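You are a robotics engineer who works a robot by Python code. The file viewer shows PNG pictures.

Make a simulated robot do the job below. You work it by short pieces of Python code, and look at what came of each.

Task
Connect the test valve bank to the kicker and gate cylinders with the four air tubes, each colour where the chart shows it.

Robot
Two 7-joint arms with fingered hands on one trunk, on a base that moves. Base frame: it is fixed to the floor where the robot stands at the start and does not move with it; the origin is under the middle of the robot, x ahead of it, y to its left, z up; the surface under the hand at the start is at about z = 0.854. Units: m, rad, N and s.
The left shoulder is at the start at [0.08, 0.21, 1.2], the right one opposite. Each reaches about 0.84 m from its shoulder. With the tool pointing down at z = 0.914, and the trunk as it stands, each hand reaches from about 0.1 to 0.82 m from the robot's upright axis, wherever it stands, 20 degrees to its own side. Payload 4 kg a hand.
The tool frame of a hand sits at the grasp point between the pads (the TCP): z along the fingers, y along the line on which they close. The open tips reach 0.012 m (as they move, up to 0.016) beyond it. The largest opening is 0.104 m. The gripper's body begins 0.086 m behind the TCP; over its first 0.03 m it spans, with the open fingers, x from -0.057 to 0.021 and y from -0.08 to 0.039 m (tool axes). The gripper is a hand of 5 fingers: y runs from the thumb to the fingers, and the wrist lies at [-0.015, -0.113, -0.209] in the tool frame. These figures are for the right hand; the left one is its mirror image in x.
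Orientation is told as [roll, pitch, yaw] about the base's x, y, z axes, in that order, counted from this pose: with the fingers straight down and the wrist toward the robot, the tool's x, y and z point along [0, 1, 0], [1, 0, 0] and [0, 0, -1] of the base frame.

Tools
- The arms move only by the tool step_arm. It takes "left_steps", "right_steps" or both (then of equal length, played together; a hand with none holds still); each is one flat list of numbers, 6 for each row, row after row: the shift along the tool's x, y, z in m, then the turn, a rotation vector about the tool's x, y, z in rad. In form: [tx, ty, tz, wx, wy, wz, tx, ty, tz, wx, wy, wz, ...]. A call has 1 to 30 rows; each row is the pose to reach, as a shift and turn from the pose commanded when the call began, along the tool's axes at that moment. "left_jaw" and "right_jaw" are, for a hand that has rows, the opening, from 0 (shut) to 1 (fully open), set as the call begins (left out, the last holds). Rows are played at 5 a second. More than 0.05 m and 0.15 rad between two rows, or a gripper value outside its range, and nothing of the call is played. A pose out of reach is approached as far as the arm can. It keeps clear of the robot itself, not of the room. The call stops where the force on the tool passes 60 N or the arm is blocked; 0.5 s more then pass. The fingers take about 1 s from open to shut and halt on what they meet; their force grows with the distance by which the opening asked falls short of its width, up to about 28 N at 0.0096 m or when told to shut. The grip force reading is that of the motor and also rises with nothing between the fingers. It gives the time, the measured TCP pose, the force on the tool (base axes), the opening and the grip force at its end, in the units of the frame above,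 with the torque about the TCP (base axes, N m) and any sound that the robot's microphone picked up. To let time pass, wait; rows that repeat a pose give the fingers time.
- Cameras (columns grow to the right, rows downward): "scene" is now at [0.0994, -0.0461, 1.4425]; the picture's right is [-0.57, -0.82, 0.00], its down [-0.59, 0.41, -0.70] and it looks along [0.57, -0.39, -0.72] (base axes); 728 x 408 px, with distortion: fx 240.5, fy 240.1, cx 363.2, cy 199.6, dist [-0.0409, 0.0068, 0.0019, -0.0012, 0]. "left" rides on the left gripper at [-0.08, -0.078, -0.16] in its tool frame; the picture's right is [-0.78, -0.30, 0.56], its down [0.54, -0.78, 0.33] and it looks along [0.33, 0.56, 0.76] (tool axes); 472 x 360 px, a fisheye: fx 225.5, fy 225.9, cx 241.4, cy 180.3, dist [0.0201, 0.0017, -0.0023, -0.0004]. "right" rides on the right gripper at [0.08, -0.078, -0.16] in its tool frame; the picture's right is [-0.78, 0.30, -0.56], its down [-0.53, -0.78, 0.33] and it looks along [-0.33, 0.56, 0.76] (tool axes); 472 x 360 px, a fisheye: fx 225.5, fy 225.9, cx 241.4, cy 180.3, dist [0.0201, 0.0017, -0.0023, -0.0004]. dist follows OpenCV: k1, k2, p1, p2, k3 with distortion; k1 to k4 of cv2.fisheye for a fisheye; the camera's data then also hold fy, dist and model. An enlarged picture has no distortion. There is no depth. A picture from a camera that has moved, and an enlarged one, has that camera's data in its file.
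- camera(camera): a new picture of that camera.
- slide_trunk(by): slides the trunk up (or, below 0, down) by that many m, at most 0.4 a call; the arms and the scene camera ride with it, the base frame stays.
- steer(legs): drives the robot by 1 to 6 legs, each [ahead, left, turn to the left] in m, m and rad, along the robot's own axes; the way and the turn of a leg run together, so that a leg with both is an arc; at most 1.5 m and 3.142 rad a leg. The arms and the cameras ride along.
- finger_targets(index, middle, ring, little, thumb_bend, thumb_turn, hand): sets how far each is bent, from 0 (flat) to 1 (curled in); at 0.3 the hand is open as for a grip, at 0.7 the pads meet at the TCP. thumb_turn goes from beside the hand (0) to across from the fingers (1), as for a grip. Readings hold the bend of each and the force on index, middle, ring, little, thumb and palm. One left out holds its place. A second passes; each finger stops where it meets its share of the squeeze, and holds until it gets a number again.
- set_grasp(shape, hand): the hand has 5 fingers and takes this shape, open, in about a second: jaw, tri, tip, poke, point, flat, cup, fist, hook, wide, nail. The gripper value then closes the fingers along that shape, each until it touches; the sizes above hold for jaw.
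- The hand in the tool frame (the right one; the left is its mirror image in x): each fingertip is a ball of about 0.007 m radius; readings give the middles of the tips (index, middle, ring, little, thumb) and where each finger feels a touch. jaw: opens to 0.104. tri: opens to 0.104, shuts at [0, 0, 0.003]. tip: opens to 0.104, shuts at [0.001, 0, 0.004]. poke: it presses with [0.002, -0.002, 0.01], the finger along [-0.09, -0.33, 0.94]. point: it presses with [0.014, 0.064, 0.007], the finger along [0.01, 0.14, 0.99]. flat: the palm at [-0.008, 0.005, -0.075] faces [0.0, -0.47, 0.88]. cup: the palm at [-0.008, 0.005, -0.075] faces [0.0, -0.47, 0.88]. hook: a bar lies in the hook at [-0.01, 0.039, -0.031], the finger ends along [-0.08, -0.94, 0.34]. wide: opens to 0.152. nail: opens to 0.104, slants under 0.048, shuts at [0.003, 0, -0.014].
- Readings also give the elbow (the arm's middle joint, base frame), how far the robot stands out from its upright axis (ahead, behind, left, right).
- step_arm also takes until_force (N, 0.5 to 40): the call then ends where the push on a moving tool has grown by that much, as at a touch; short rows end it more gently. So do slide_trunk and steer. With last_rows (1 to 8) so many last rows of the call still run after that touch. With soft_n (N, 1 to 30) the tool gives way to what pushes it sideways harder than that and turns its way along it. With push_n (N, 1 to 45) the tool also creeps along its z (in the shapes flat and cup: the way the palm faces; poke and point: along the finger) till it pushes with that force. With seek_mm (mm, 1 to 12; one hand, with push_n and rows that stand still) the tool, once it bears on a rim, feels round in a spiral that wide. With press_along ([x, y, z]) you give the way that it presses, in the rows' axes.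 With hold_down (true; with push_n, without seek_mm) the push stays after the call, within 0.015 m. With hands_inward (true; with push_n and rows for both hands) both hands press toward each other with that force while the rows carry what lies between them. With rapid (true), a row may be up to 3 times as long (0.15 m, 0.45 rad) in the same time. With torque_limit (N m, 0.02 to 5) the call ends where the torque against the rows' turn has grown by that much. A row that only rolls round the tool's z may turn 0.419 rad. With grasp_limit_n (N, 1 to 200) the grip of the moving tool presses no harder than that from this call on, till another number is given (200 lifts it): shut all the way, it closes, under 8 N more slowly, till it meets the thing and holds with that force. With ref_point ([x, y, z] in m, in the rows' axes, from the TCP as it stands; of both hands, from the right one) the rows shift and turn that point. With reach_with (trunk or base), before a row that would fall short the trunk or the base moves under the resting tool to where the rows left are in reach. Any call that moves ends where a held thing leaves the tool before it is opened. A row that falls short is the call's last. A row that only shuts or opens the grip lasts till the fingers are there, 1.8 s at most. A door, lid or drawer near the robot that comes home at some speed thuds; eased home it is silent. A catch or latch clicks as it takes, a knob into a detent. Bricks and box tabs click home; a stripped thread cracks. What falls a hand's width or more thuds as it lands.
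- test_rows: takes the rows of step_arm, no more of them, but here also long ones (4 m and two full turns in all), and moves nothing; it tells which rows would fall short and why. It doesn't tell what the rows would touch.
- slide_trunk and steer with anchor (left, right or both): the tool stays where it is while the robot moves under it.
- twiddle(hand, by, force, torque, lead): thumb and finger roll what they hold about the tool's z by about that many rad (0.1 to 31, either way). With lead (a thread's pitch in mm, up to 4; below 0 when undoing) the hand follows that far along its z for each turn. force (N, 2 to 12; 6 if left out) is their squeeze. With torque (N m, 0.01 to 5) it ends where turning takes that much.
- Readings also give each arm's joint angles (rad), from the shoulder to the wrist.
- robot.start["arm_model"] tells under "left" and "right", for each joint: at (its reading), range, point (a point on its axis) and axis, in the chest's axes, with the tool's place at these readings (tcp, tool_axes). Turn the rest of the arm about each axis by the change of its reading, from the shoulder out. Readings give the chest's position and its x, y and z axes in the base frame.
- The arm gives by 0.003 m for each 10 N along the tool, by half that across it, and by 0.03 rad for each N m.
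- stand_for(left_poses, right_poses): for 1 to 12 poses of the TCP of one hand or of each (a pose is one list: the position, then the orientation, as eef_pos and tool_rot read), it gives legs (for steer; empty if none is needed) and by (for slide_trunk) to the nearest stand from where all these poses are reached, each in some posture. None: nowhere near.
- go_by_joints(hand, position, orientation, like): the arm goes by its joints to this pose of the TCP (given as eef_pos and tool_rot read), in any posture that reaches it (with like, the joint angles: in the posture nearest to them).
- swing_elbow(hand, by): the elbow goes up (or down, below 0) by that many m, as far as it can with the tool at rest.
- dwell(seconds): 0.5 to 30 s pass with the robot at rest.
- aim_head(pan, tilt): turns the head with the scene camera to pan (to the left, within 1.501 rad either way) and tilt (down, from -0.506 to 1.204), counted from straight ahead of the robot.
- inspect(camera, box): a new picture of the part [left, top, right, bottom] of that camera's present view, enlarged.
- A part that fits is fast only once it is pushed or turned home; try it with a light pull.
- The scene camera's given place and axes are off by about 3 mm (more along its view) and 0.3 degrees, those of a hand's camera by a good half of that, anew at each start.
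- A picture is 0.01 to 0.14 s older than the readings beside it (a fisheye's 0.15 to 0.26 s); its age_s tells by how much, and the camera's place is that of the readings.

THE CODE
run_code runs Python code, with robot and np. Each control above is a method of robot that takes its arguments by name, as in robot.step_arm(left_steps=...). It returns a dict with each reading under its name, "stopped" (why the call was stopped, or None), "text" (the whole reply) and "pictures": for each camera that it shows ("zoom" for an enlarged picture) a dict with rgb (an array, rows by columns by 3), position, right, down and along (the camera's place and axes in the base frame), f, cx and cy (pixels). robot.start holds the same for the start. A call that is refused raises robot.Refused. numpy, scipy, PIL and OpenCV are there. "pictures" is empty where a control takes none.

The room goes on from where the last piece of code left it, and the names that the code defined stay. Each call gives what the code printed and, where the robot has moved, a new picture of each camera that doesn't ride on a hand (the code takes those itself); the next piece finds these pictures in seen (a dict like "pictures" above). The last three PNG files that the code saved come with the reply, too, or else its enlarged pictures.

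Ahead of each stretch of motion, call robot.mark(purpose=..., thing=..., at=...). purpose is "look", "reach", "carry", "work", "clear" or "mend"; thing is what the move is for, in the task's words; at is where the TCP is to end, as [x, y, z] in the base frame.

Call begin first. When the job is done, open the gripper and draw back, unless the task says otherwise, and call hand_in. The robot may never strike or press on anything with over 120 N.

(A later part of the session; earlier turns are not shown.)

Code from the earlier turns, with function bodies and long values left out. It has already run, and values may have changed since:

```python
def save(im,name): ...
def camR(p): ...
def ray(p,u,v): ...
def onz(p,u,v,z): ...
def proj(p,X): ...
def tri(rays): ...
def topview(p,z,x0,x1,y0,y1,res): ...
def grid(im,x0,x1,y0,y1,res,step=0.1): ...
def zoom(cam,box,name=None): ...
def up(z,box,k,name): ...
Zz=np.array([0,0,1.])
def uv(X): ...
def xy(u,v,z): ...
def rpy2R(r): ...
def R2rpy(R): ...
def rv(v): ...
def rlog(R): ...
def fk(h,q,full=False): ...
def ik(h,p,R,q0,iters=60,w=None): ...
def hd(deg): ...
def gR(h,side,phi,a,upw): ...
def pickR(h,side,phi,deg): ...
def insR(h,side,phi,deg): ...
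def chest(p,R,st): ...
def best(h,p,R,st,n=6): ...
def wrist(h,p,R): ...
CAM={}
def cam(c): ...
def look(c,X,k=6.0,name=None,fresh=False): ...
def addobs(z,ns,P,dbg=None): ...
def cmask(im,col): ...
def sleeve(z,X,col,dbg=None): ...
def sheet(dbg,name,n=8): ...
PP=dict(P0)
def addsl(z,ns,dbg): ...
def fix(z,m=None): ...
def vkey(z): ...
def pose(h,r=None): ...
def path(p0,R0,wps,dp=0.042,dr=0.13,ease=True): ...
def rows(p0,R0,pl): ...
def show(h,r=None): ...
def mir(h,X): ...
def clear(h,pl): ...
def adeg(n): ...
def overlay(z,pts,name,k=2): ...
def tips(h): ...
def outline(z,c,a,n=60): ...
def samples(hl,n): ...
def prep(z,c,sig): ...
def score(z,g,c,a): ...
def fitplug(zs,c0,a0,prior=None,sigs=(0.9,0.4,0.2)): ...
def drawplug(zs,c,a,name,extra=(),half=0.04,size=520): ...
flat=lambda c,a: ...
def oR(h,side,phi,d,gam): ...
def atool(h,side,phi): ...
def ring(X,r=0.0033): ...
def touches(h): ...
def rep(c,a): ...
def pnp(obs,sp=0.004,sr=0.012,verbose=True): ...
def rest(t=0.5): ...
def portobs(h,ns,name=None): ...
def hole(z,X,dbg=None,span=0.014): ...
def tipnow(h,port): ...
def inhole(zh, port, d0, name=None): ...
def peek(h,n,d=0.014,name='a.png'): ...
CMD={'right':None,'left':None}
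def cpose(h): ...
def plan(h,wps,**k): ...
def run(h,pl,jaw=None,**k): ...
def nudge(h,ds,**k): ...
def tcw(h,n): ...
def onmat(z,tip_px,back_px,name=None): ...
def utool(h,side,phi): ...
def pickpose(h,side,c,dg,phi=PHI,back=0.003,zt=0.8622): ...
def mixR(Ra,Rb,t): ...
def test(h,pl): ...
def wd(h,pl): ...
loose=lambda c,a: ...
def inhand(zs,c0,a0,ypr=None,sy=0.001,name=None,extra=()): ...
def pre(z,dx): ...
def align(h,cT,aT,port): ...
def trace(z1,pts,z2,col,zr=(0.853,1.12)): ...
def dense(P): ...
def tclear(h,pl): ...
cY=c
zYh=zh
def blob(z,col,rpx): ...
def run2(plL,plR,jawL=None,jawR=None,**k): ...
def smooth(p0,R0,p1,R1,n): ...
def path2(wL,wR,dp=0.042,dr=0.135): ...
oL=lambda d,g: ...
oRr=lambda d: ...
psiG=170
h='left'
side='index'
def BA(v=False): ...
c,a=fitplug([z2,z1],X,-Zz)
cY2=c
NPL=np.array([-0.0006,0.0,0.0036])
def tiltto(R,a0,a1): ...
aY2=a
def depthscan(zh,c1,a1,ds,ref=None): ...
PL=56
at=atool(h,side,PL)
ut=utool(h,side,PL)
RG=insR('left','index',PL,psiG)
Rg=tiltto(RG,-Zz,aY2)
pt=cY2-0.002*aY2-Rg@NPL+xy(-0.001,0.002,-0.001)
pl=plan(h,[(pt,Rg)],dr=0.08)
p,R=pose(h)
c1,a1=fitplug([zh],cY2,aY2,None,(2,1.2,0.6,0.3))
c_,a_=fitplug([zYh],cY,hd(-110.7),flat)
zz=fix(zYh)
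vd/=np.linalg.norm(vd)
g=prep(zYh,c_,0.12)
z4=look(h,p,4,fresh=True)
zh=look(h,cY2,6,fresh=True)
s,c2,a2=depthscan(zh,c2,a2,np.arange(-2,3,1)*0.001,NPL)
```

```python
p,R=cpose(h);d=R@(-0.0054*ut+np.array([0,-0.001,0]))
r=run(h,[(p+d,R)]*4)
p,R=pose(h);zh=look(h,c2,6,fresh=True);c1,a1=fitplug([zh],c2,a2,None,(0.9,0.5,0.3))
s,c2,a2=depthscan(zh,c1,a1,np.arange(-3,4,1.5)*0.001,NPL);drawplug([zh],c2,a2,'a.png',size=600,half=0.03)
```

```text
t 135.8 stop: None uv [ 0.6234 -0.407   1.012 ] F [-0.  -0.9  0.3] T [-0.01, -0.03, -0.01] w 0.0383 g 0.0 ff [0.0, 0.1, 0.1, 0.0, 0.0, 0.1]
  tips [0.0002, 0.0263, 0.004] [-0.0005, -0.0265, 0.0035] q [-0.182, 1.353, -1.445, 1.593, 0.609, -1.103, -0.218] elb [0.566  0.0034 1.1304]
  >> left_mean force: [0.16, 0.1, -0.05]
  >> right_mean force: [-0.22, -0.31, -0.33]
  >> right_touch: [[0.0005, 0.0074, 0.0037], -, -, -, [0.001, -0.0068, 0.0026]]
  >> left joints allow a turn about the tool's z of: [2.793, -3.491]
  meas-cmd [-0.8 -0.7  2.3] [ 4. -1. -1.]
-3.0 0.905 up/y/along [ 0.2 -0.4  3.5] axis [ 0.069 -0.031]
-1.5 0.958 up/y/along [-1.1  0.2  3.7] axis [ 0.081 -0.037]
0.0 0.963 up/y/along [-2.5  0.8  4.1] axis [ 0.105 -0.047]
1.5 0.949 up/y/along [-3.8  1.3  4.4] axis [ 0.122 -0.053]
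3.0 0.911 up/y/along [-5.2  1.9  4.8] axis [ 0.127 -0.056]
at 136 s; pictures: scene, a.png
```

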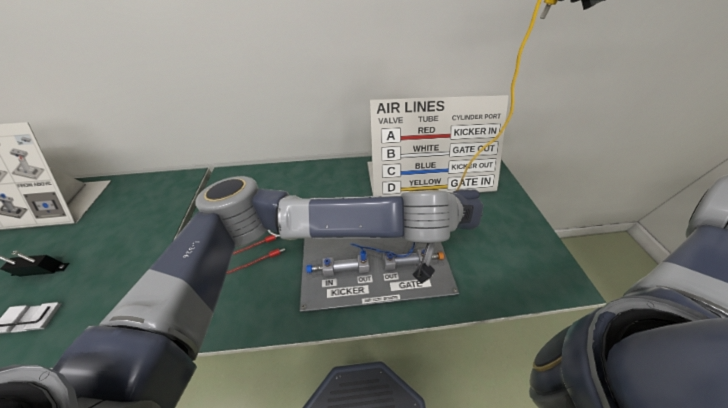

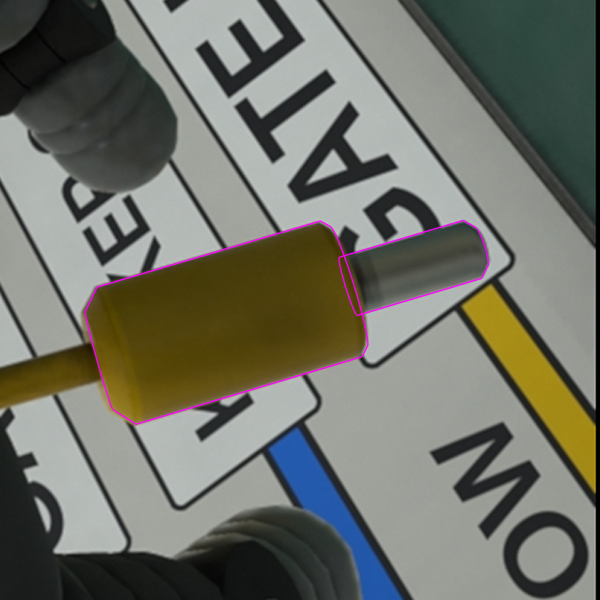

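```python
p,R=cpose(h);d=R@(-0.0012*ut+0.001*at)
r=run(h,[(p+d,R)]*7,jaw=0,grasp_limit_n=10)
p,R=pose(h);zh=look(h,p,6);cT,aT=inhand([zh],NPL+0.003*at,R.T@a2,name='a.png')
```

```text
t 138.0 stop: None uv [ 0.6246 -0.4069  1.0099] F [-0.6  0.1 -0.3] T [0.02, 0.0, 0.01] w 0.0109 g 9.8 ff [7.1, 0.0, 0.0, 0.0, 7.2, 0.0]
  tips [-0.0011, 0.0104, 0.0045] [0.0001, -0.012, 0.0018] q [-0.182, 1.349, -1.447, 1.592, 0.606, -1.1, -0.218] elb [0.5638 0.0051 1.1311]
  >> left_mean force: [0.26, -0.07, -0.01]
  >> left_touch: [[-0.0016, 0.0062, 0.0015], -, -, -, [-0.0015, -0.0073, 0.001]]
  >> right_mean force: [0.09, -0.36, -0.33]
  >> right_touch: [[0.001, 0.0075, 0.0041], -, -, -, [0.0015, -0.0065, 0.0028]]
  >> left joints allow a turn about the tool's z of: [2.793, -3.491]
  meas-cmd [-0.7 -0.5  1.4] [ 4. -1. -1.]
centre along 3.9 y 0.1 up 0.7  axis y -0.073 up 0.069 score [np.float64(1.02)] touch up/y/along [array([-0.3,  6.2,  2.2]), array([ 0. , -7.3,  1.8])]
at 139 s; pictures: scene, a.png
```

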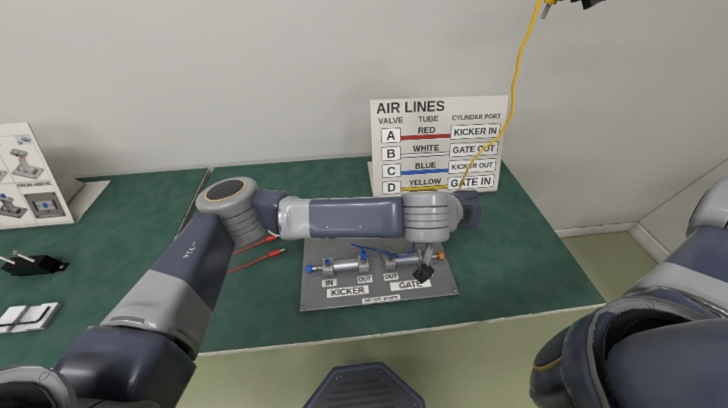

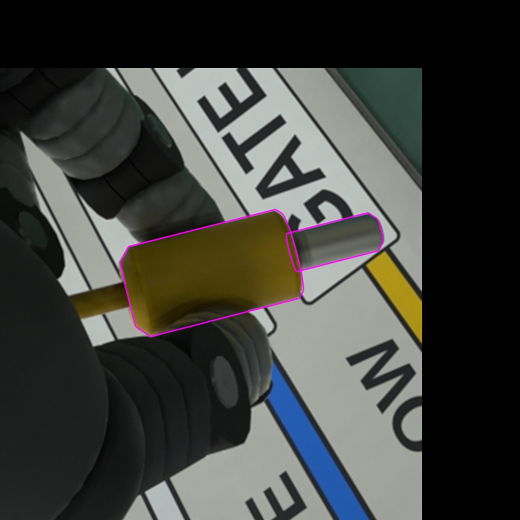

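```python
cT=0.0039*at+0.0*ut+np.array([0,-0.0002,0]);aT=at+0.06*ut+np.array([0,-0.06,0]);aT/=np.linalg.norm(aT)
LY=dict(cT=cT,aT=aT,at=at,ut=ut)
RGa=tiltto(RG,RG@aT,-Zz);peL=PP['GI']+[0,0,0.012]-RGa@(cT+0.027*aT)
pL,RL=cpose('left');R0_=cpose('right')[1];Rf=oRr(-98)
wL=[(pL+(peL-pL)*np.array([.45,.45,.15]),mixR(RL,RGa,.4)),(pL+(peL-pL)*np.array([.9,.9,.5]),mixR(RL,RGa,.85)),(peL,RGa)]
wR=[(xy(0.655,-0.57,1.26),mixR(R0_,Rf,.35)),(xy(0.675,-0.655,1.11),mixR(R0_,Rf,.8)),(xy(0.675,-0.655,1.0),Rf)]
plL,plR=path2(wL,wR,dp=0.035);plL+=[plL[-1]]*2;plR+=[plR[-1]]*2
print([round(float(np.linalg.norm(a[0]-b[0])),2) for a,b in zip(plL,plR)]);clear('left',plL);tclear('left',plL)
t=run2(plL,plR,test=True);print(t)
if t.startswith('every'):
    robot.mark(purpose='carry',thing='yellow tube, first end to gate IN',at=list(PP['GI']+[0,0,0.018]))
    r=run2(plL,plR)
    p,R=pose(h)
    zs=[look(h,p-[0,0,0.02],4),look('scene',p-[0,0,0.02]),look('right',p-[0,0,0.02])]
    drawplug(zs,p+R@cT,R@aT,'a.png',[ring(PP['GI'])],0.045,size=440)
    up(CAM['right'],(0,0,472,360),2,'b.png');z=look('scene',xy(0.62,-0.45,0.95),2.4,'c.png')
```

```text
[0.38, 0.37, 0.35, 0.34, 0.33, 0.32, 0.32, 0.32, 0.33, 0.33, 0.33, 0.32, 0.31, 0.31, 0.31, 0.31, 0.31]
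17 rows {'table': (0.077, 'cam', 14), 'wall': (0.409, 'litDIP', 0), 'chart': (0.188, 'litDIP', 0), 'valves': (0.127, 'thumb', 16), 'cyl': (0.044, 'idxPIP', 14)}
 tube blue (0.028, 'thtip', 16)
every row is in reach
left fingertips at the last pose, as now bent (base frame): [[0.419, -0.551, 0.948], [0.383, -0.514, 0.987], [0.388, -0.511, 1.004], [0.39, -0.511, 1.017], [0.428, -0.531, 0.948]]
right fingertips at the last pose, as now bent (base frame): [[0.426, -0.846, 0.999], [0.39, -0.887, 1.036], [0.38, -0.899, 1.029], [0.374, -0.909, 1.024], [0.405, -0.837, 0.999]]
t 142.8 stop: None uv [ 0.5778 -0.3674  0.9498] F [-0.1  0.5  0.7] T [-0.02, -0.07, -0.02] w 0.0107 g 9.9 ff [7.8, 0.1, 0.0, 0.1, 7.7, 0.0]
  tips [-0.0011, 0.0104, 0.0045] [0.0001, -0.012, 0.0018] q [0.044, 1.012, -1.723, 1.866, -0.103, -1.009, 0.091] elb [0.5247 0.0662 1.0409]
  >> left_mean force: [-0.03, -0.35, -0.42]
  >> left_touch: [[-0.0025, 0.0048, 0.002], -, -, -, [-0.0008, -0.0068, 0.0013]]
  >> right_mean force: [-0.23, -0.14, -0.18]
  >> right_touch: [[0.002, 0.0073, 0.0043], -, -, -, [0.0019, -0.0074, 0.0036]]
  >> left joints allow a turn about the tool's z of: [3.84, -3.316]
  >> right joints allow a turn about the tool's z of: [2.269, -1.047]
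t 142.8 stop: None uv [ 0.6761 -0.6537  0.9999] F [ 0.2  0.4 -0.5] T [-0.02, 0.01, -0.02] w 0.0071 g 9.0 ff [8.4, 0.0, 0.1, 0.1, 8.4, 0.1]
  tips [0.0017, 0.0107, 0.0039] [0.0029, -0.0118, 0.0032] q [1.339, 1.014, -0.714, 1.089, 1.545, -1.539, -0.12] elb [ 0.3179 -0.6266  1.0256]
  >> left_mean force: [-0.03, -0.35, -0.42]
  >> left_touch: [[-0.0025, 0.0048, 0.002], -, -, -, [-0.0008, -0.0068, 0.0013]]
  >> right_mean force: [-0.23, -0.14, -0.18]
  >> right_touch: [[0.002, 0.0073, 0.0043], -, -, -, [0.0019, -0.0074, 0.0036]]
  >> left joints allow a turn about the tool's z of: [3.84, -3.316]
  >> right joints allow a turn about the tool's z of: [2.269, -1.047]
at 143 s; pictures: scene, a.png, b.png, c.png
```

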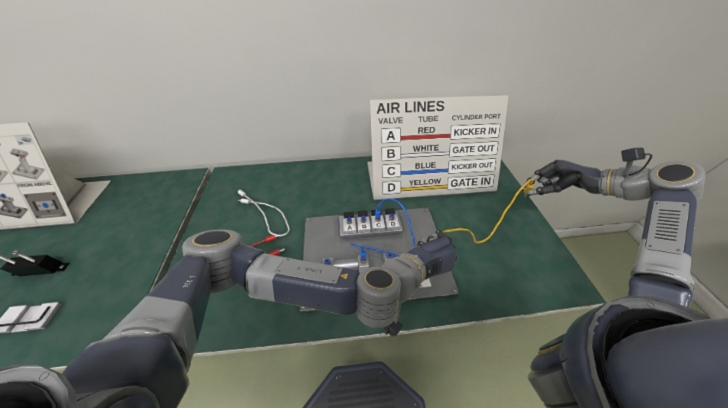

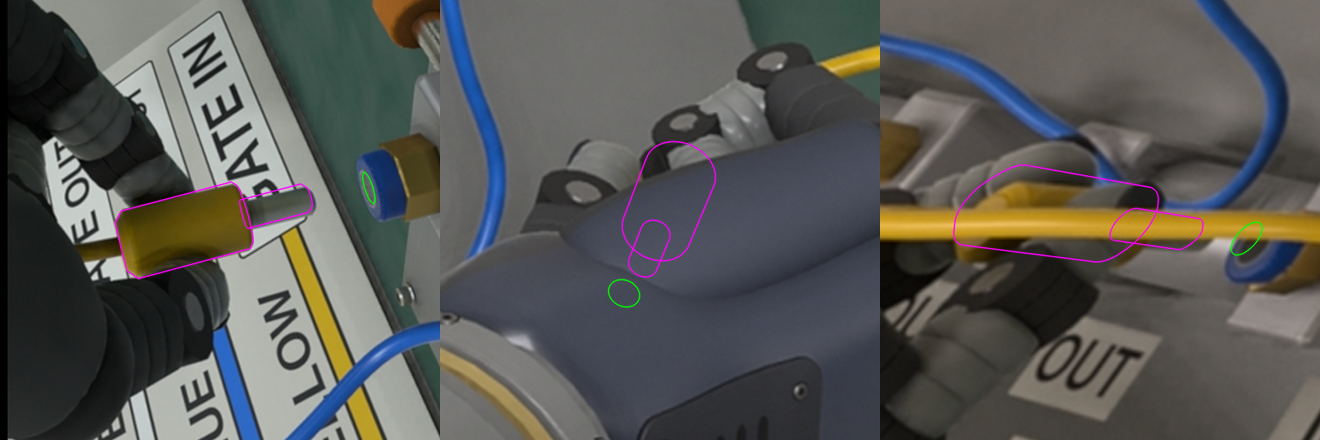

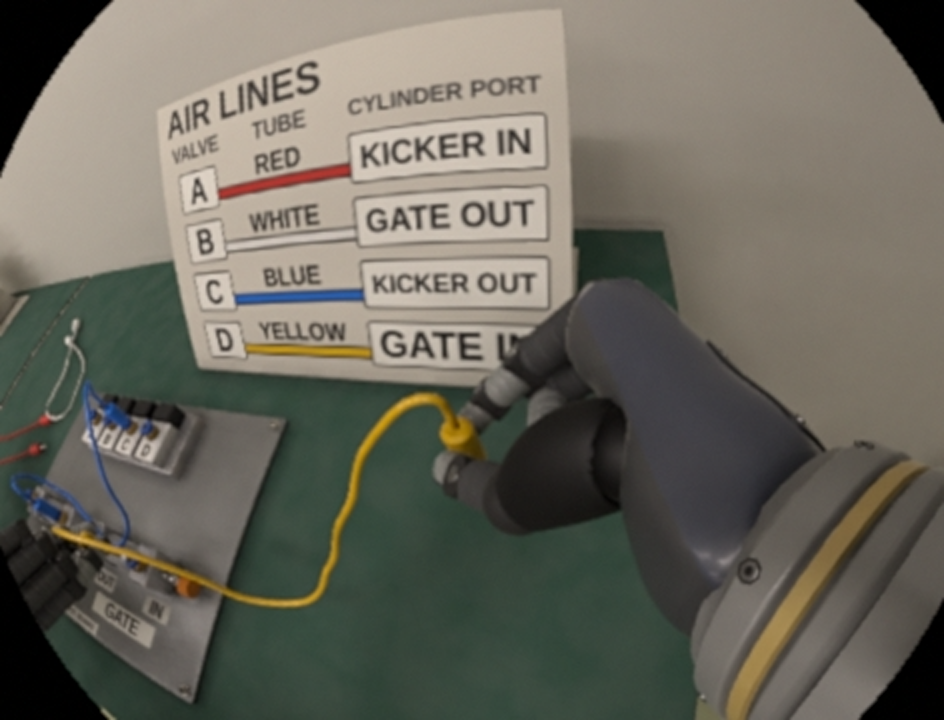

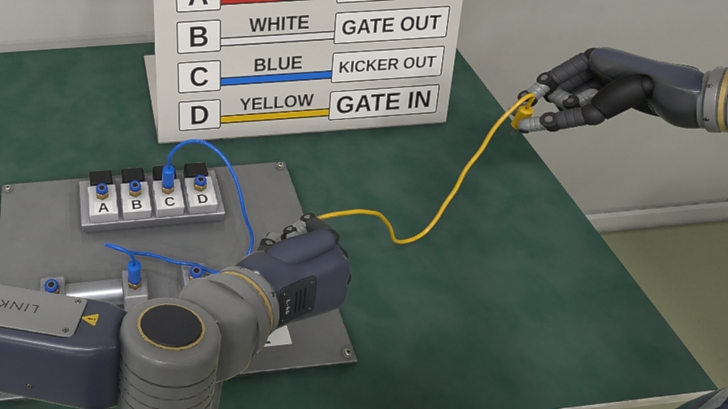

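```python
ob=portobs('left',['A','B','D','GI','GO'],'b.png');dx=pnp(ob,0.001,0.003)
p,R=pose(h);zh=pre(look(h,p-[0,0,0.015],5),dx)
c1,a1=fitplug([zh],p+R@cT,R@aT,None,(0.6,0.3))
s,c2,a2=depthscan(zh,c1,a1,np.arange(-3,4,1.5)*0.001,np.zeros(3));drawplug([zh],c2,a2,'a.png',[ring(PP['GI']),np.array([PP['GI'],PP['GI']+[0,0,0.06]])],size=800,half=0.04)
print(np.round(uv(c2+0.027*a2-PP['GI'])*1000,1),uv(a2),[np.round([t@ut*1000,t[1]*1000,t@at*1000],1) for t in touches(h)])
```

```text
left GI [212.7105 221.4425] [-9.5089 -4.9035]
left GO [186.1776 190.8502] [-12.8397  -8.604 ]
pnp [ 0.2 -0.2 -0.1  0.1  0.2 -0.4] res mm [[-0.01, -0.01], [0.02, -0.0]]
-3.0 0.82 up/y/along [ 2.9 -1.5  3.9] axis [ 0.08  -0.096]
-1.5 0.861 up/y/along [ 1.5 -0.9  4.1] axis [ 0.097 -0.105]
0.0 0.875 up/y/along [ 0.2 -0.3  4.5] axis [ 0.113 -0.114]
1.5 0.848 up/y/along [-1.1  0.4  4.8] axis [ 0.123 -0.121]
3.0 0.805 up/y/along [-2.5  1.   4.9] axis [ 0.104 -0.114]
[-2.1  0.6 12. ] [-0.0415  0.0672 -0.9969] [array([-0.3,  4.8,  3.2]), array([-0.6, -6.8,  1.4])]
at 143 s; pictures: b.png, a.png
```

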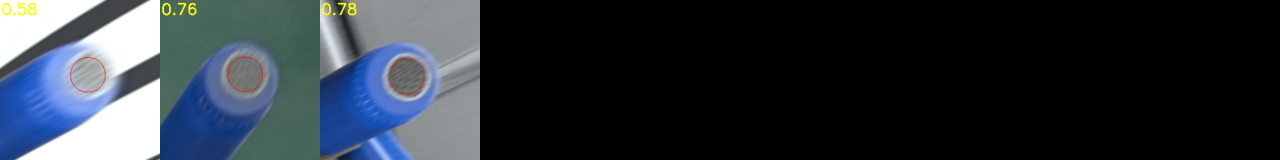

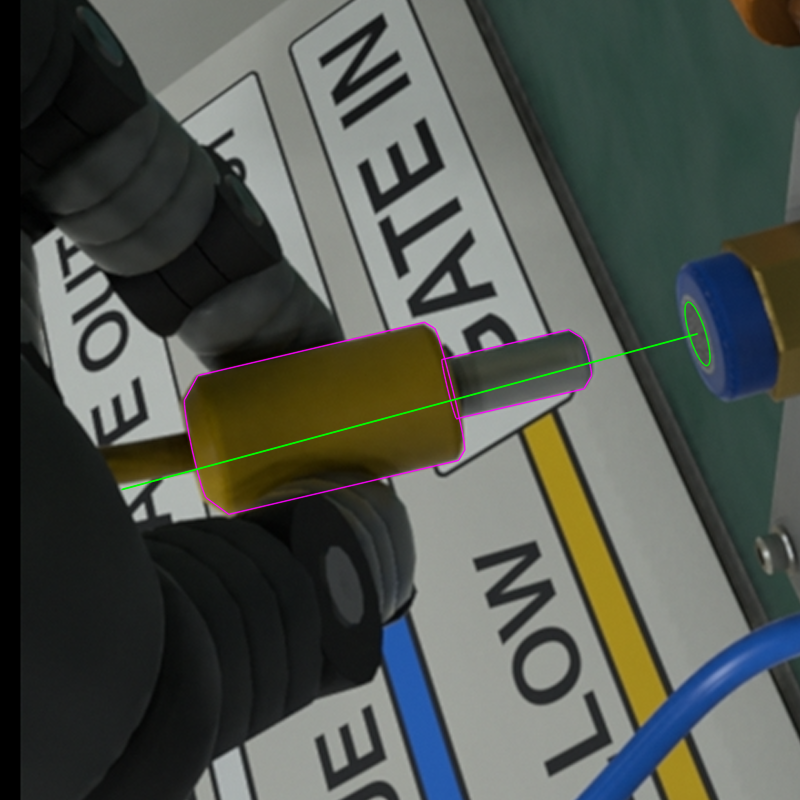

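```python
cT=0.0043*at+0.0006*ut+np.array([0,-0.0005,0]);aT=at+0.035*ut+np.array([0,-0.078,0]);aT/=np.linalg.norm(aT)
print(tipnow(h,PP['GI']),uv(R@aT))
CMD[h]=None;A_=align(h,cT,aT,PP['GI'])
robot.mark(purpose='work',thing='push yellow tube into gate IN',at=list(A_(-0.014)[0]))
r=run(h,[A_(d) for d in [0.007,0.003,0.0005,-0.002,-0.004,-0.004,-0.004]])
print('tip-port',tipnow(h,PP['GI']),tcw(h,'GI'))
p,R=pose(h);zh=look(h,p-[0,0,0.015],5);drawplug([zh],p+R@cT,R@aT,'a.png',[ring(PP['GI']),np.array([PP['GI'],PP['GI']+[0,0,0.06]])],0.035,700)
```

```text
[-0.5 -0.5 12.1] [ 0.029   0.0169 -0.9994]
t 144.2 stop: None uv [ 0.5802 -0.3648  0.9343] F [0.2 0.6 1.2] T [-0.01, 0.02, 0.01] w 0.0107 g 9.8 ff [8.1, 0.0, 0.0, 0.0, 7.6, 0.0]
  tips [-0.0011, 0.0104, 0.0045] [0.0001, -0.012, 0.0018] q [0.075, 0.977, -1.742, 1.843, -0.127, -0.955, 0.11] elb [0.5211 0.0759 1.0338]
  >> left_mean force: [-0.46, 0.31, 1.22]
  >> left_touch: [[-0.002, 0.0059, 0.0023], -, -, -, [-0.0014, -0.0067, 0.0011]]
  >> right_mean force: [-0.31, -0.03, -0.44]
  >> right_touch: [[0.002, 0.0066, 0.0042], -, -, -, [0.0014, -0.0077, 0.0036]]
  >> left joints allow a turn about the tool's z of: [3.84, -3.316]
  meas-cmd [1.  1.7 0.6] [ 3. -1. -1.]
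tip-port [ 1.   1.8 -3.4] [array([ 1.2, -4.7, 25.4]), array([ 2.8,  7.9, 25.6])]
at 144 s; pictures: scene, a.png
```

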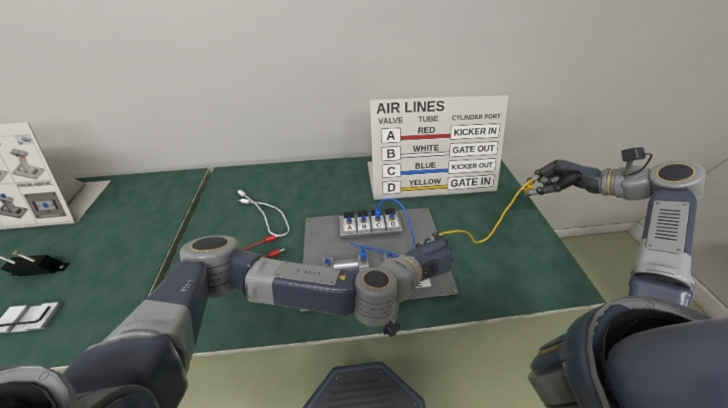

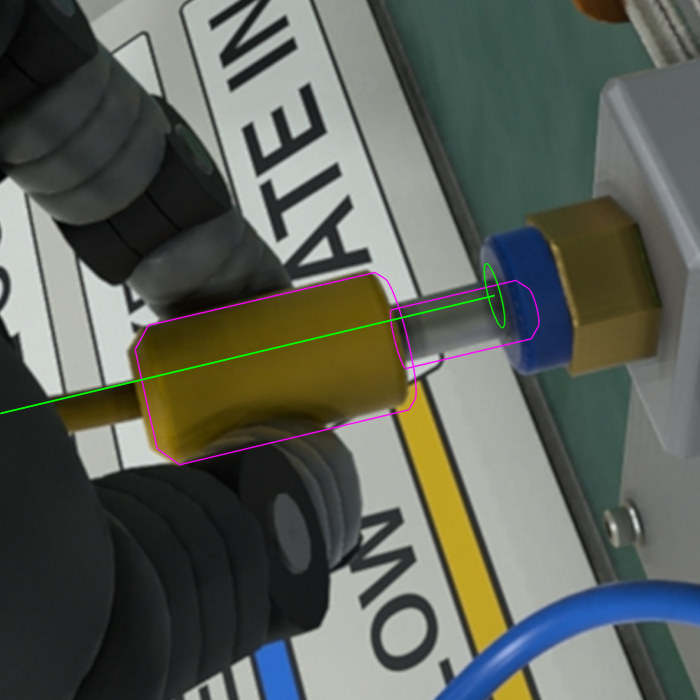

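```python
r=nudge(h,[(-0.3,-0.6,-3),(-0.4,-0.9,-6),(-0.5,-1.0,-8.5),(-0.5,-1.0,-8.5),(-0.5,-1.0,-8.5)],jaw=0,grasp_limit_n=15)
print('tip-port',tipnow(h,PP['GI']),tcw(h,'GI'),[np.round([t@ut*1000,t[1]*1000,t@at*1000],1) for t in touches(h)])
zh=peek(h,'GI',0.0095)
```

```text
t 145.3 stop: None uv [ 0.58   -0.3691  0.9293] F [-0.  -2.9  9.4] T [-0.06, 0.07, -0.03] w 0.0084 g 15.3 ff [13.3, 0.0, 0.0, 0.0, 11.8, 0.0]
  tips [-0.0059, 0.0096, 0.0041] [0.0033, -0.0083, 0.0009] q [0.072, 0.958, -1.745, 1.824, -0.157, -0.937, 0.119] elb [0.5178 0.0718 1.031 ]
  >> left_mean force: [0.33, -3.5, 9.25]
  >> left_touch: [[-0.0063, 0.0058, 0.0035], -, -, -, [0.0001, -0.0053, -0.0014]]
  >> right_mean force: [0.2, -0.55, 0.04]
  >> right_touch: [[0.0028, 0.0073, 0.004], -, -, -, [0.0017, -0.0067, 0.0041]]
  >> left joints allow a turn about the tool's z of: [3.84, -3.316]
  meas-cmd [ 1.2 -1.7  4.1] [-5. -6. -0.]
tip-port [ 0.9 -2.8 -8.4] [array([-0.3, -9.1, 16.2]), array([ 1. ,  2.6, 23.3])] [array([0.6, 5.8, 7.2]), array([ 1.1, -5.3, -0.9])]
at 146 s; pictures: scene, a.png
```

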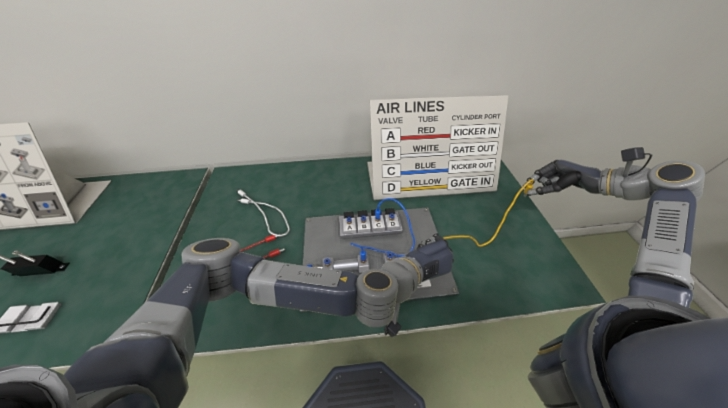

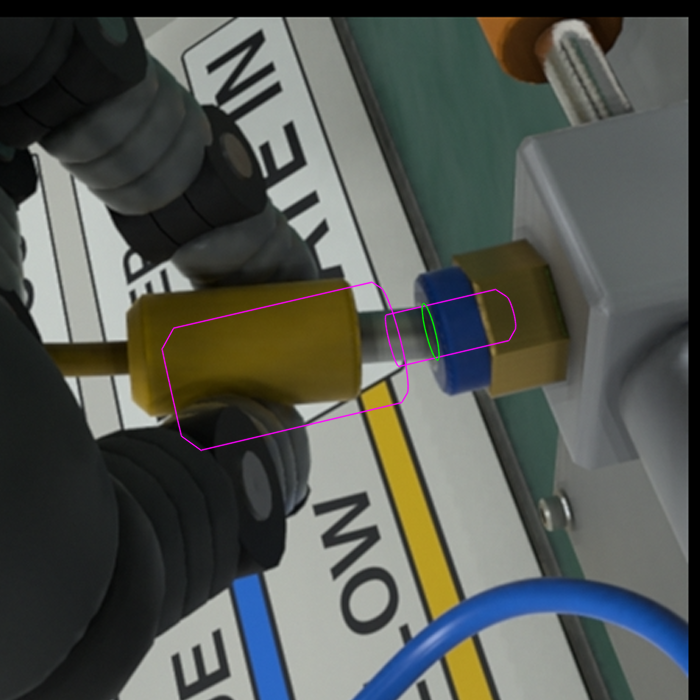

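```python
r=nudge(h,[(0,2,2),(0,4,2.5),(0,4.5,2.5),(0,4.5,2.5)])
print(tcw(h,'GI'),[np.round([t@ut*1000,t[1]*1000,t@at*1000],1) for t in touches(h)])
zh=peek(h,'GI',0.0095)
```

```text
t 146.4 stop: None uv [ 0.5802 -0.3656  0.9296] F [ 1.8 -5.4  3.9] T [-0.11, 0.05, 0.01] w 0.0076 g 15.9 ff [15.4, 0.0, 0.0, 0.0, 10.1, 0.1]
  tips [-0.0059, 0.0096, 0.0041] [0.0011, -0.0089, 0.0016] q [0.086, 0.962, -1.751, 1.838, -0.15, -0.937, 0.115] elb [0.5162 0.0746 1.0293]
  >> left_touch: [[-0.0057, 0.0072, 0.0032], -, -, -, [-0.0005, -0.0039, -0.0004]]
  >> right_touch: [[0.0019, 0.0068, 0.0039], -, -, -, [0.0018, -0.0074, 0.0039]]
  >> left joints allow a turn about the tool's z of: [3.84, -3.316]
  meas-cmd [ 1.5 -2.7  1.9] [-5. -2. -2.]
[array([-0.3, -6.9, 17.3]), array([ 1.5,  4.5, 22.7])] [array([0.5, 7.2, 6.5]), array([ 0.6, -3.9,  0.2])]
at 147 s; pictures: scene, a.png
```

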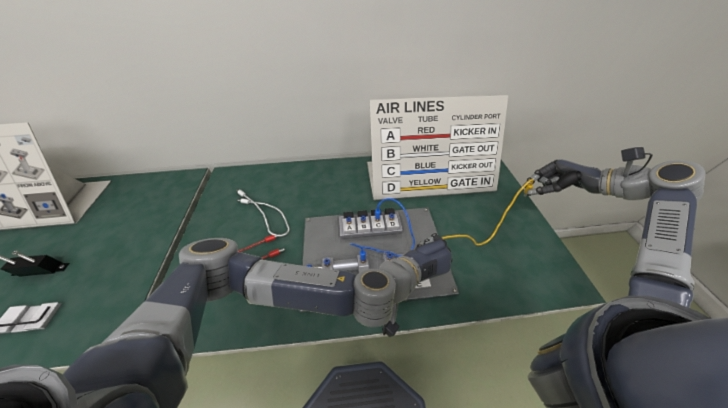

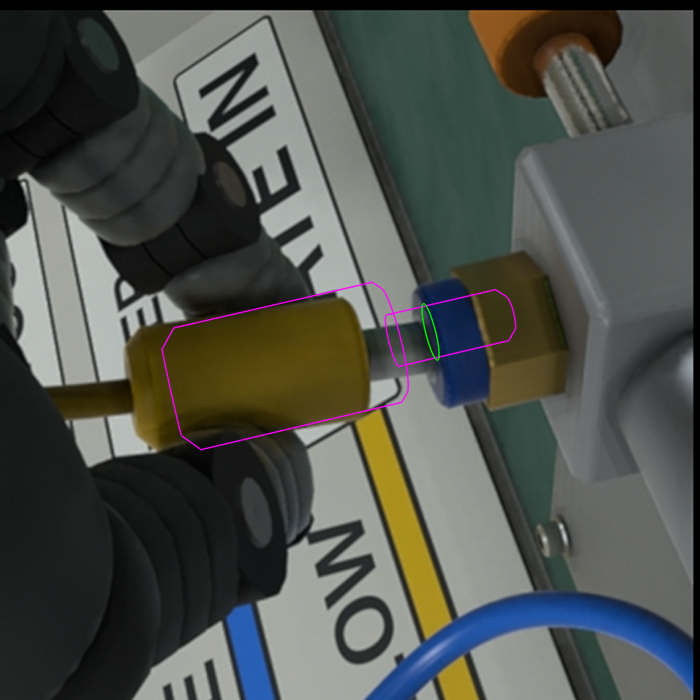

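```python
robot.mark(purpose='mend',thing='square the grip on the yellow plug in gate IN',at=list(xy(0.577,-0.366,0.932)))
p,R=cpose(h);Rn=RG;pt=PP['GI']+[0,0,0.023]-Rn@(0.0028*at-0.0016*ut+np.array([0,-0.0004,0]));print(uv(pt),uv(rlog(Rn@R.T)))
r=run(h,[(0.5*(p+pt),mixR(R,Rn,.5)),(pt,Rn),(pt,Rn),(pt,Rn)],jaw=0.18)
p,R=pose(h);zh=look(h,PP['GI']+[0,0,0.02],5);c,a,sd=inhole(zh,PP['GI'],0.006,'a.png')
print('axis rel. neutral',np.round(np.array([ut,[0,1,0],at])@(R.T@(c-p))*1000,1))
```

```text
[ 0.5772 -0.3663  0.9322] [0.0827 0.0208 0.0018]
t 147.7 stop: None uv [ 0.5782 -0.3658  0.9308] F [-0.6 -0.1  0.5] T [-0.01, -0.01, -0.02] w 0.0188 g 0.1 ff [0.0, 0.1, 0.0, 0.0, 0.0, 0.0]
  tips [-0.0008, 0.0166, 0.0048] [-0.0003, -0.0187, 0.0029] q [0.016, 1.033, -1.717, 1.829, -0.003, -1.025, 0.068] elb [0.5321 0.06   1.0461]
  >> left_mean force: [-0.22, -0.16, -0.2]
  >> right_mean force: [-0.05, 0.13, 0.07]
  >> right_touch: [[0.002, 0.0065, 0.0042], -, -, -, [0.0016, -0.0064, 0.0036]]
  >> left joints allow a turn about the tool's z of: [3.665, -3.491]
  meas-cmd [ 1.1  0.5 -1.4] [-1.  1.  5.]
depth 6.0 lean side 0.025 lean away -0.094 centre off [ 2.2  0.1 20.9] 0.82
axis rel. neutral [-2.8 -0.2  3.6]
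at 148 s; pictures: scene, a.png
```

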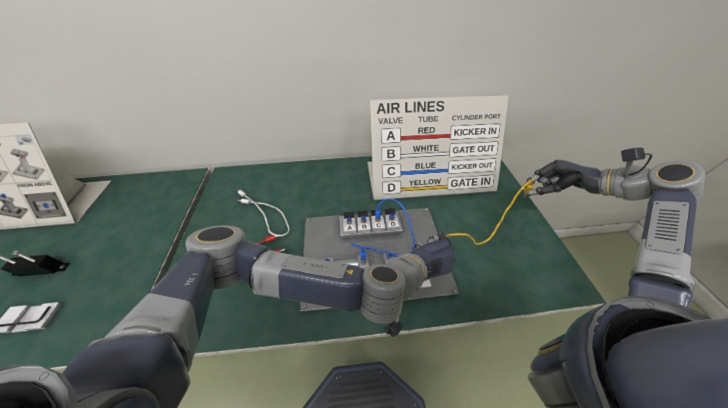

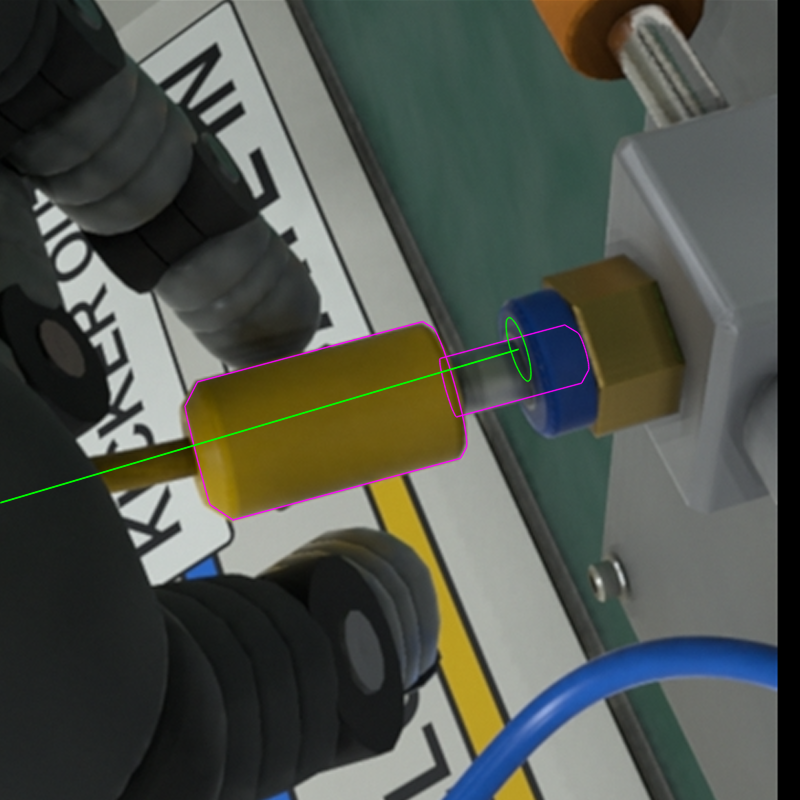

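```python
robot.mark(purpose='work',thing='push yellow tube home in gate IN',at=list(PP['GI']+[0,0,0.016]))
r=nudge(h,[(0,0,0.5)]*4+[(0,0.2,-2),(0,0.5,-4.5),(0,0.7,-6),(0,0.7,-6),(0,0.7,-6)],jaw=0,grasp_limit_n=16)
def tt(): print([np.round([t@ut*1000,t[1]*1000,t@at*1000],1).tolist() for t in touches(h)])
tt();zh=peek(h,'GI',0.0095)
```

```text
t 150.3 stop: None uv [ 0.581  -0.3665  0.9303] F [ 4.3 -2.   8.5] T [-0.08, 0.02, 0.02] w 0.0077 g 15.6 ff [14.2, 0.0, 0.1, 0.0, 12.0, 0.1]
  tips [-0.0006, 0.0093, 0.0043] [0.0023, -0.0088, 0.0017] q [0.021, 1.023, -1.723, 1.824, -0.026, -1.014, 0.073] elb [0.5278 0.0613 1.0447]
  >> left_mean force: [3.14, -3.51, 8.36]
  >> left_touch: [[-0.0017, 0.0064, 0.0009], -, -, -, [-0.0008, -0.0039, -0.0009]]
  >> right_mean force: [-0.3, 0.18, -0.12]
  >> right_touch: [[0.0015, 0.0071, 0.004], -, -, -, [0.0015, -0.0072, 0.0042]]
  >> left joints allow a turn about the tool's z of: [3.665, -3.316]
  meas-cmd [ 3.8 -0.9  4.1] [-12.  -8.   5.]
[[0.2, 6.4, 1.9], [1.2, -3.9, 0.2]]
at 150 s; pictures: scene, a.png
```

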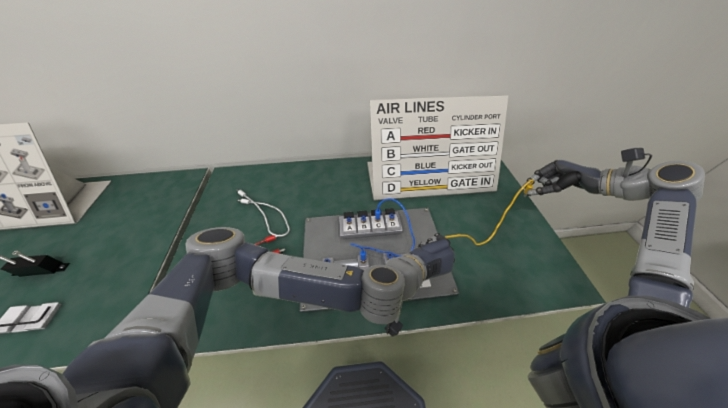

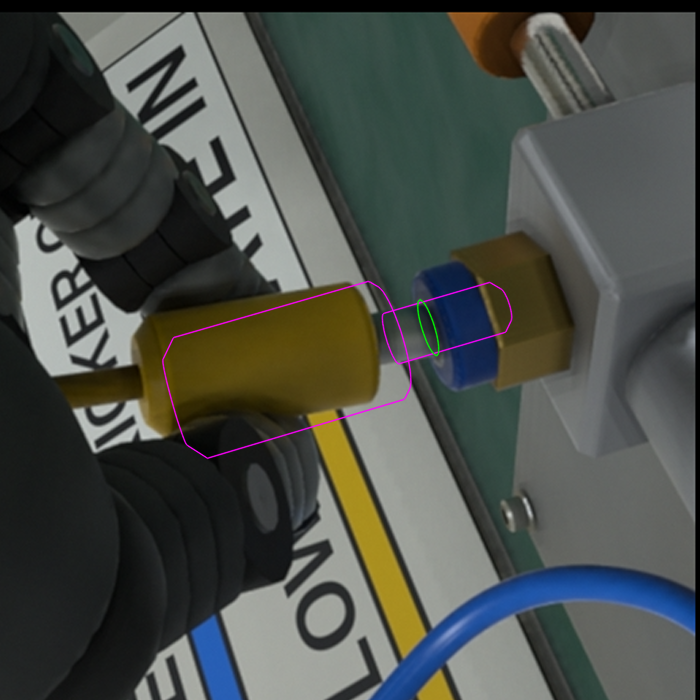

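```python
robot.mark(purpose='mend',thing='square the grip on the yellow plug in gate IN',at=list(xy(0.5755,-0.366,0.931)))
p,R=cpose(h);pt=xy(0.5743,-0.3660,0.9315)
r=run(h,[(p+[0,0,0.003],R),(pt,R),(pt,R),(pt,R)],jaw=0.18)
p,R=pose(h);zh=look(h,PP['GI']+[0,0,0.02],5);c,a,sd=inhole(zh,PP['GI'],0.0065,'a.png')
print('plug centre by camera',np.round(np.array([ut,[0,1,0],at])@(R.T@(c-p))*1000,1),'axis by readings',np.round(np.array([ut,[0,1,0],at])@(R.T@(PP['GI']+[0,0,0.0205]-p))*1000,1))
```

```text
t 151.5 stop: None uv [ 0.5759 -0.3656  0.9301] F [ 0.4 -1.1  0.3] T [-0.01, 0.0, -0.01] w 0.0182 g 0.0 ff [0.0, 0.0, 0.0, 0.0, 0.0, 0.0]
  tips [0.0002, 0.0159, 0.0047] [-0.0004, -0.017, 0.0024] q [0.012, 1.026, -1.717, 1.834, -0.01, -1.033, 0.068] elb [0.53   0.0597 1.0471]
  >> left_mean force: [0.09, 0.28, 0.0]
  >> right_mean force: [-0.21, 0.03, -0.2]
  >> right_touch: [[0.0022, 0.007, 0.0034], -, -, -, [0.0021, -0.0065, 0.003]]
  >> left joints allow a turn about the tool's z of: [3.665, -3.491]
  meas-cmd [ 1.6  0.4 -1.4] [-4.  0.  5.]
depth 4.6 lean side 0.067 lean away -0.092 centre off [ 1.2 -1.7 22.2] 0.84
plug centre by camera [-4.4  1.7  1.5] axis by readings [-2.9  0.1  3.2]
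at 152 s; pictures: scene, a.png
```

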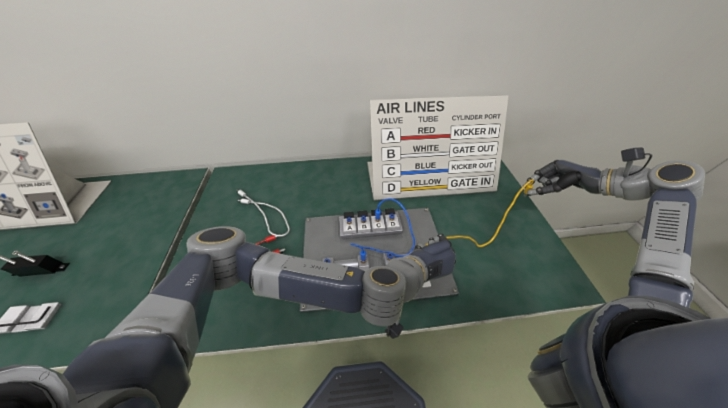

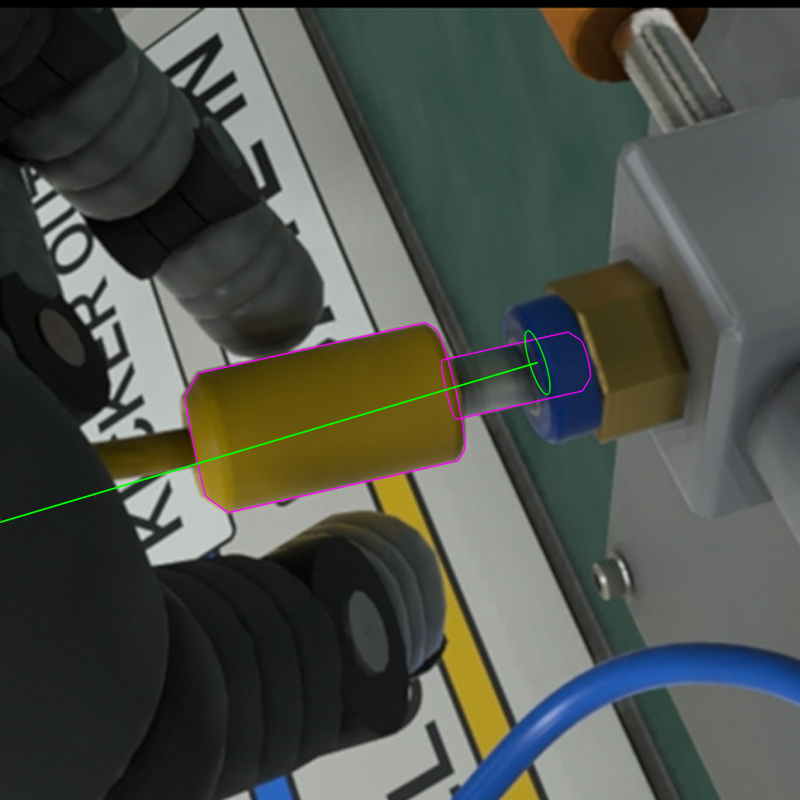

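```python
r=nudge(h,[(0,0,1.0)]*5,jaw=0,grasp_limit_n=16);tt();zh=peek(h,'GI',0.006)
```

```text
t 153.1 stop: None uv [ 0.575  -0.3667  0.9328] F [-0.1  0.5 -1.1] T [0.01, -0.03, 0.02] w 0.01 g 15.6 ff [13.7, 0.0, 0.1, 0.1, 14.5, 0.1]
  tips [-0.0009, 0.0107, 0.0035] [0.0004, -0.0113, 0.0028] q [0.009, 1.028, -1.714, 1.834, -0.007, -1.037, 0.066] elb [0.5291 0.0571 1.0457]
  >> left_mean force: [0.99, 0.03, -0.39]
  >> left_touch: [[-0.001, 0.0065, 0.0028], -, -, -, [-0.0011, -0.006, 0.0011]]
  >> right_mean force: [-0.17, -0.09, -0.1]
  >> right_touch: [[0.0024, 0.0066, 0.0043], -, -, -, [0.0021, -0.0077, 0.0038]]
  >> left joints allow a turn about the tool's z of: [3.665, -3.491]
  meas-cmd [ 0.7 -0.7  0.3] [-3. -0.  5.]
[[-1.8, 6.5, 2.4], [-0.3, -6.0, 1.5]]
at 153 s; pictures: scene, a.png
```

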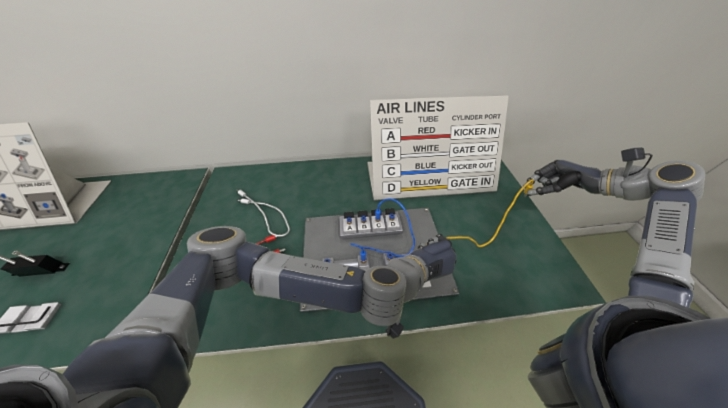

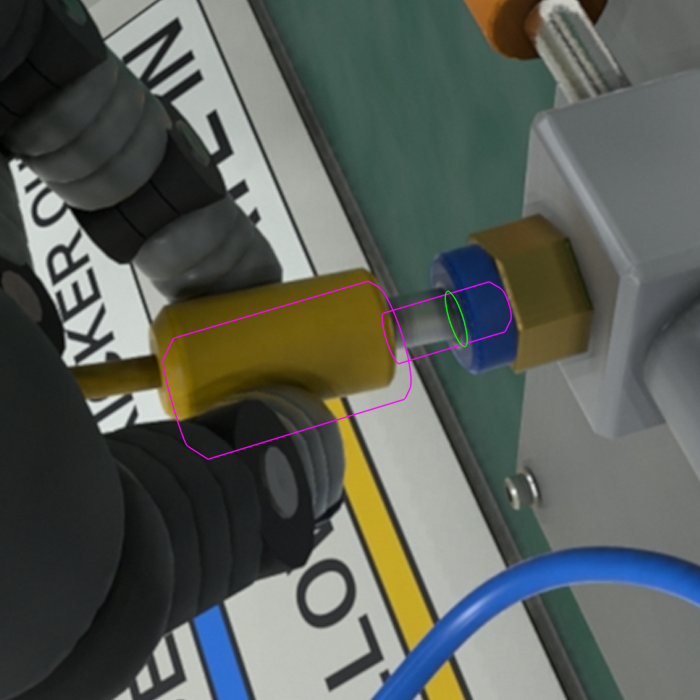

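```python
ob=portobs('left',['GO']);
p,R=pose(h);zh=look(h,PP['GI']+[0,0,0.02],5)
c1,a1=fitplug([zh],p+R@(0.002*at-0.001*ut),R@(at+np.array([0,-0.06,0])),None,(1.0,0.6,0.3))
s,c2,a2=depthscan(zh,c1,a1,np.arange(-3,4,1.5)*0.001,np.zeros(3));drawplug([zh],c2,a2,'a.png',[ring(PP['GI']),np.array([PP['GI'],PP['GI']+[0,0,0.06]])],size=800,half=0.035)
print('centre - port',np.round(uv(c2-PP['GI'])*1000,1))
z2=look('right',PP['GI']+[0,0,0.02],6);drawplug([z2],PP['GI']+[0,0,0.022],-Zz,'b.png',[ring(PP['GI'])],size=700,half=0.04)
```

```text
left GO [186.9165 186.1961] [-15.9082 -13.5973]
-3.0 0.572 up/y/along [-0.3  0.3  4.5] axis [ 0.091 -0.143]
-1.5 0.595 up/y/along [-1.6  0.9  4.8] axis [ 0.092 -0.145]
0.0 0.595 up/y/along [-2.9  1.6  5.1] axis [ 0.1  -0.15]
1.5 0.577 up/y/along [-4.3  2.2  5.4] axis [ 0.099 -0.153]
3.0 0.544 up/y/along [-5.6  2.8  5.7] axis [ 0.084 -0.151]
centre - port [-2.4 -1.8 21.6]
at 153 s; pictures: a.png, b.png
```

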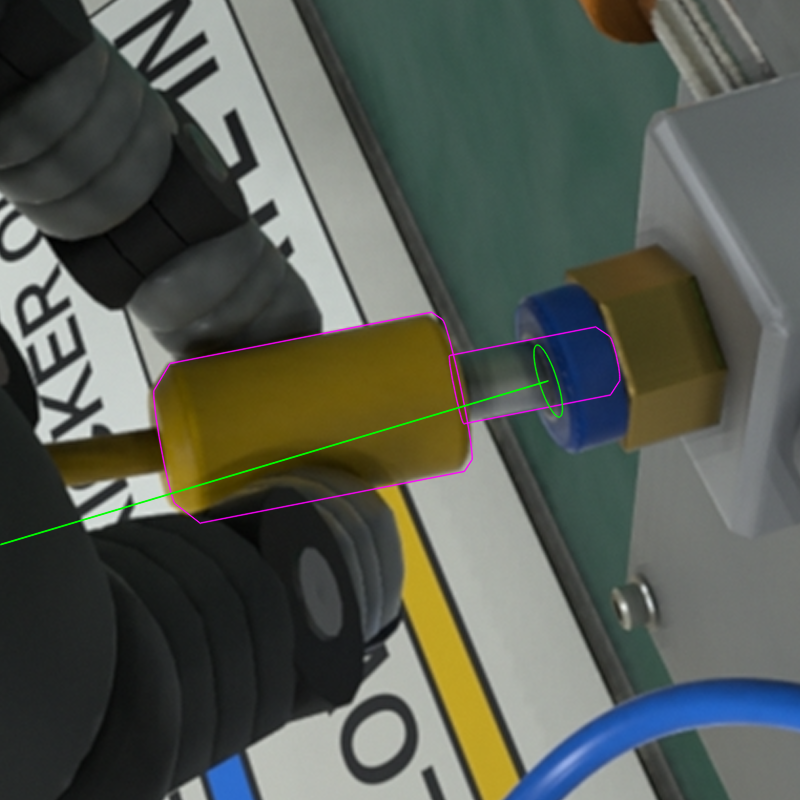

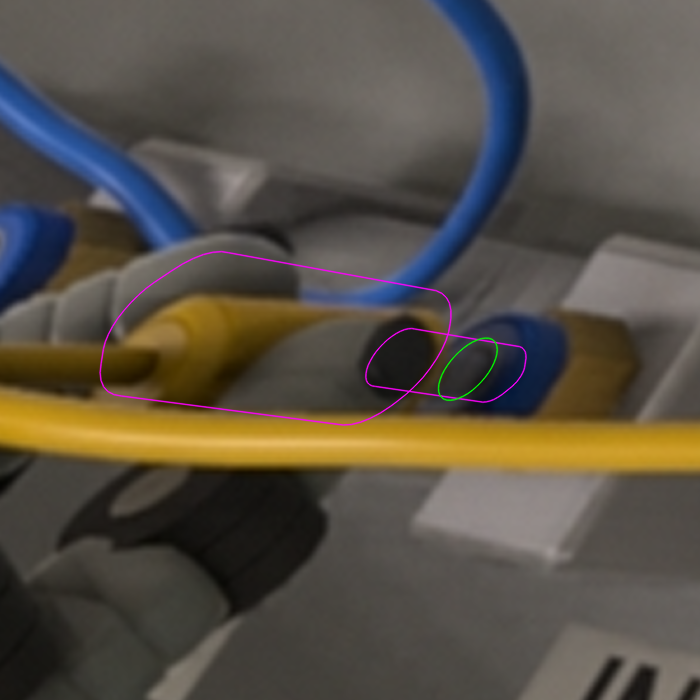

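```python
robot.mark(purpose='work',thing='push yellow tube home in gate IN',at=list(PP['GI']+[0,0,0.016]))
r=nudge(h,[(2.0,1.8,0),(2.0,2.0,-1.5),(1.8,2.2,-4),(1.5,2.4,-6),(1.3,2.6,-8),(1.3,2.6,-8),(1.3,2.6,-8)]);tt();zh=peek(h,'GI',0.0095)
z2=look('right',PP['GI']+[0,0,0.02],6);drawplug([z2],PP['GI']+[0,0,0.0175],-Zz,'b.png',[ring(PP['GI'])],size=600,half=0.04)
```

```text
t 154.6 stop: None uv [ 0.5754 -0.3633  0.9294] F [ 0.2 -2.4  8.4] T [-0.09, 0.05, 0.02] w 0.01 g 16.0 ff [16.0, 0.0, 0.1, 0.0, 13.6, 0.0]
  tips [-0.0009, 0.0118, 0.0042] [0.0004, -0.0113, 0.0028] q [0.03, 1.012, -1.728, 1.836, -0.037, -1.018, 0.072] elb [0.5315 0.0632 1.041 ]
  >> left_mean force: [0.37, -2.48, 7.61]
  >> left_touch: [[-0.0013, 0.0076, 0.0037], -, -, -, [0.0002, -0.0056, 0.0026]]
  >> right_mean force: [-0.16, -0.06, -0.24]
  >> right_touch: [[0.0025, 0.0069, 0.0049], -, -, -, [0.0018, -0.0061, 0.0038]]
  >> left joints allow a turn about the tool's z of: [3.665, -3.491]
  meas-cmd [-0.2  0.1  4.9] [-10.  -7.   5.]
[[-2.3, 7.6, 3.1], [-2.3, -5.6, 1.3]]
at 155 s; pictures: scene, a.png, b.png
```

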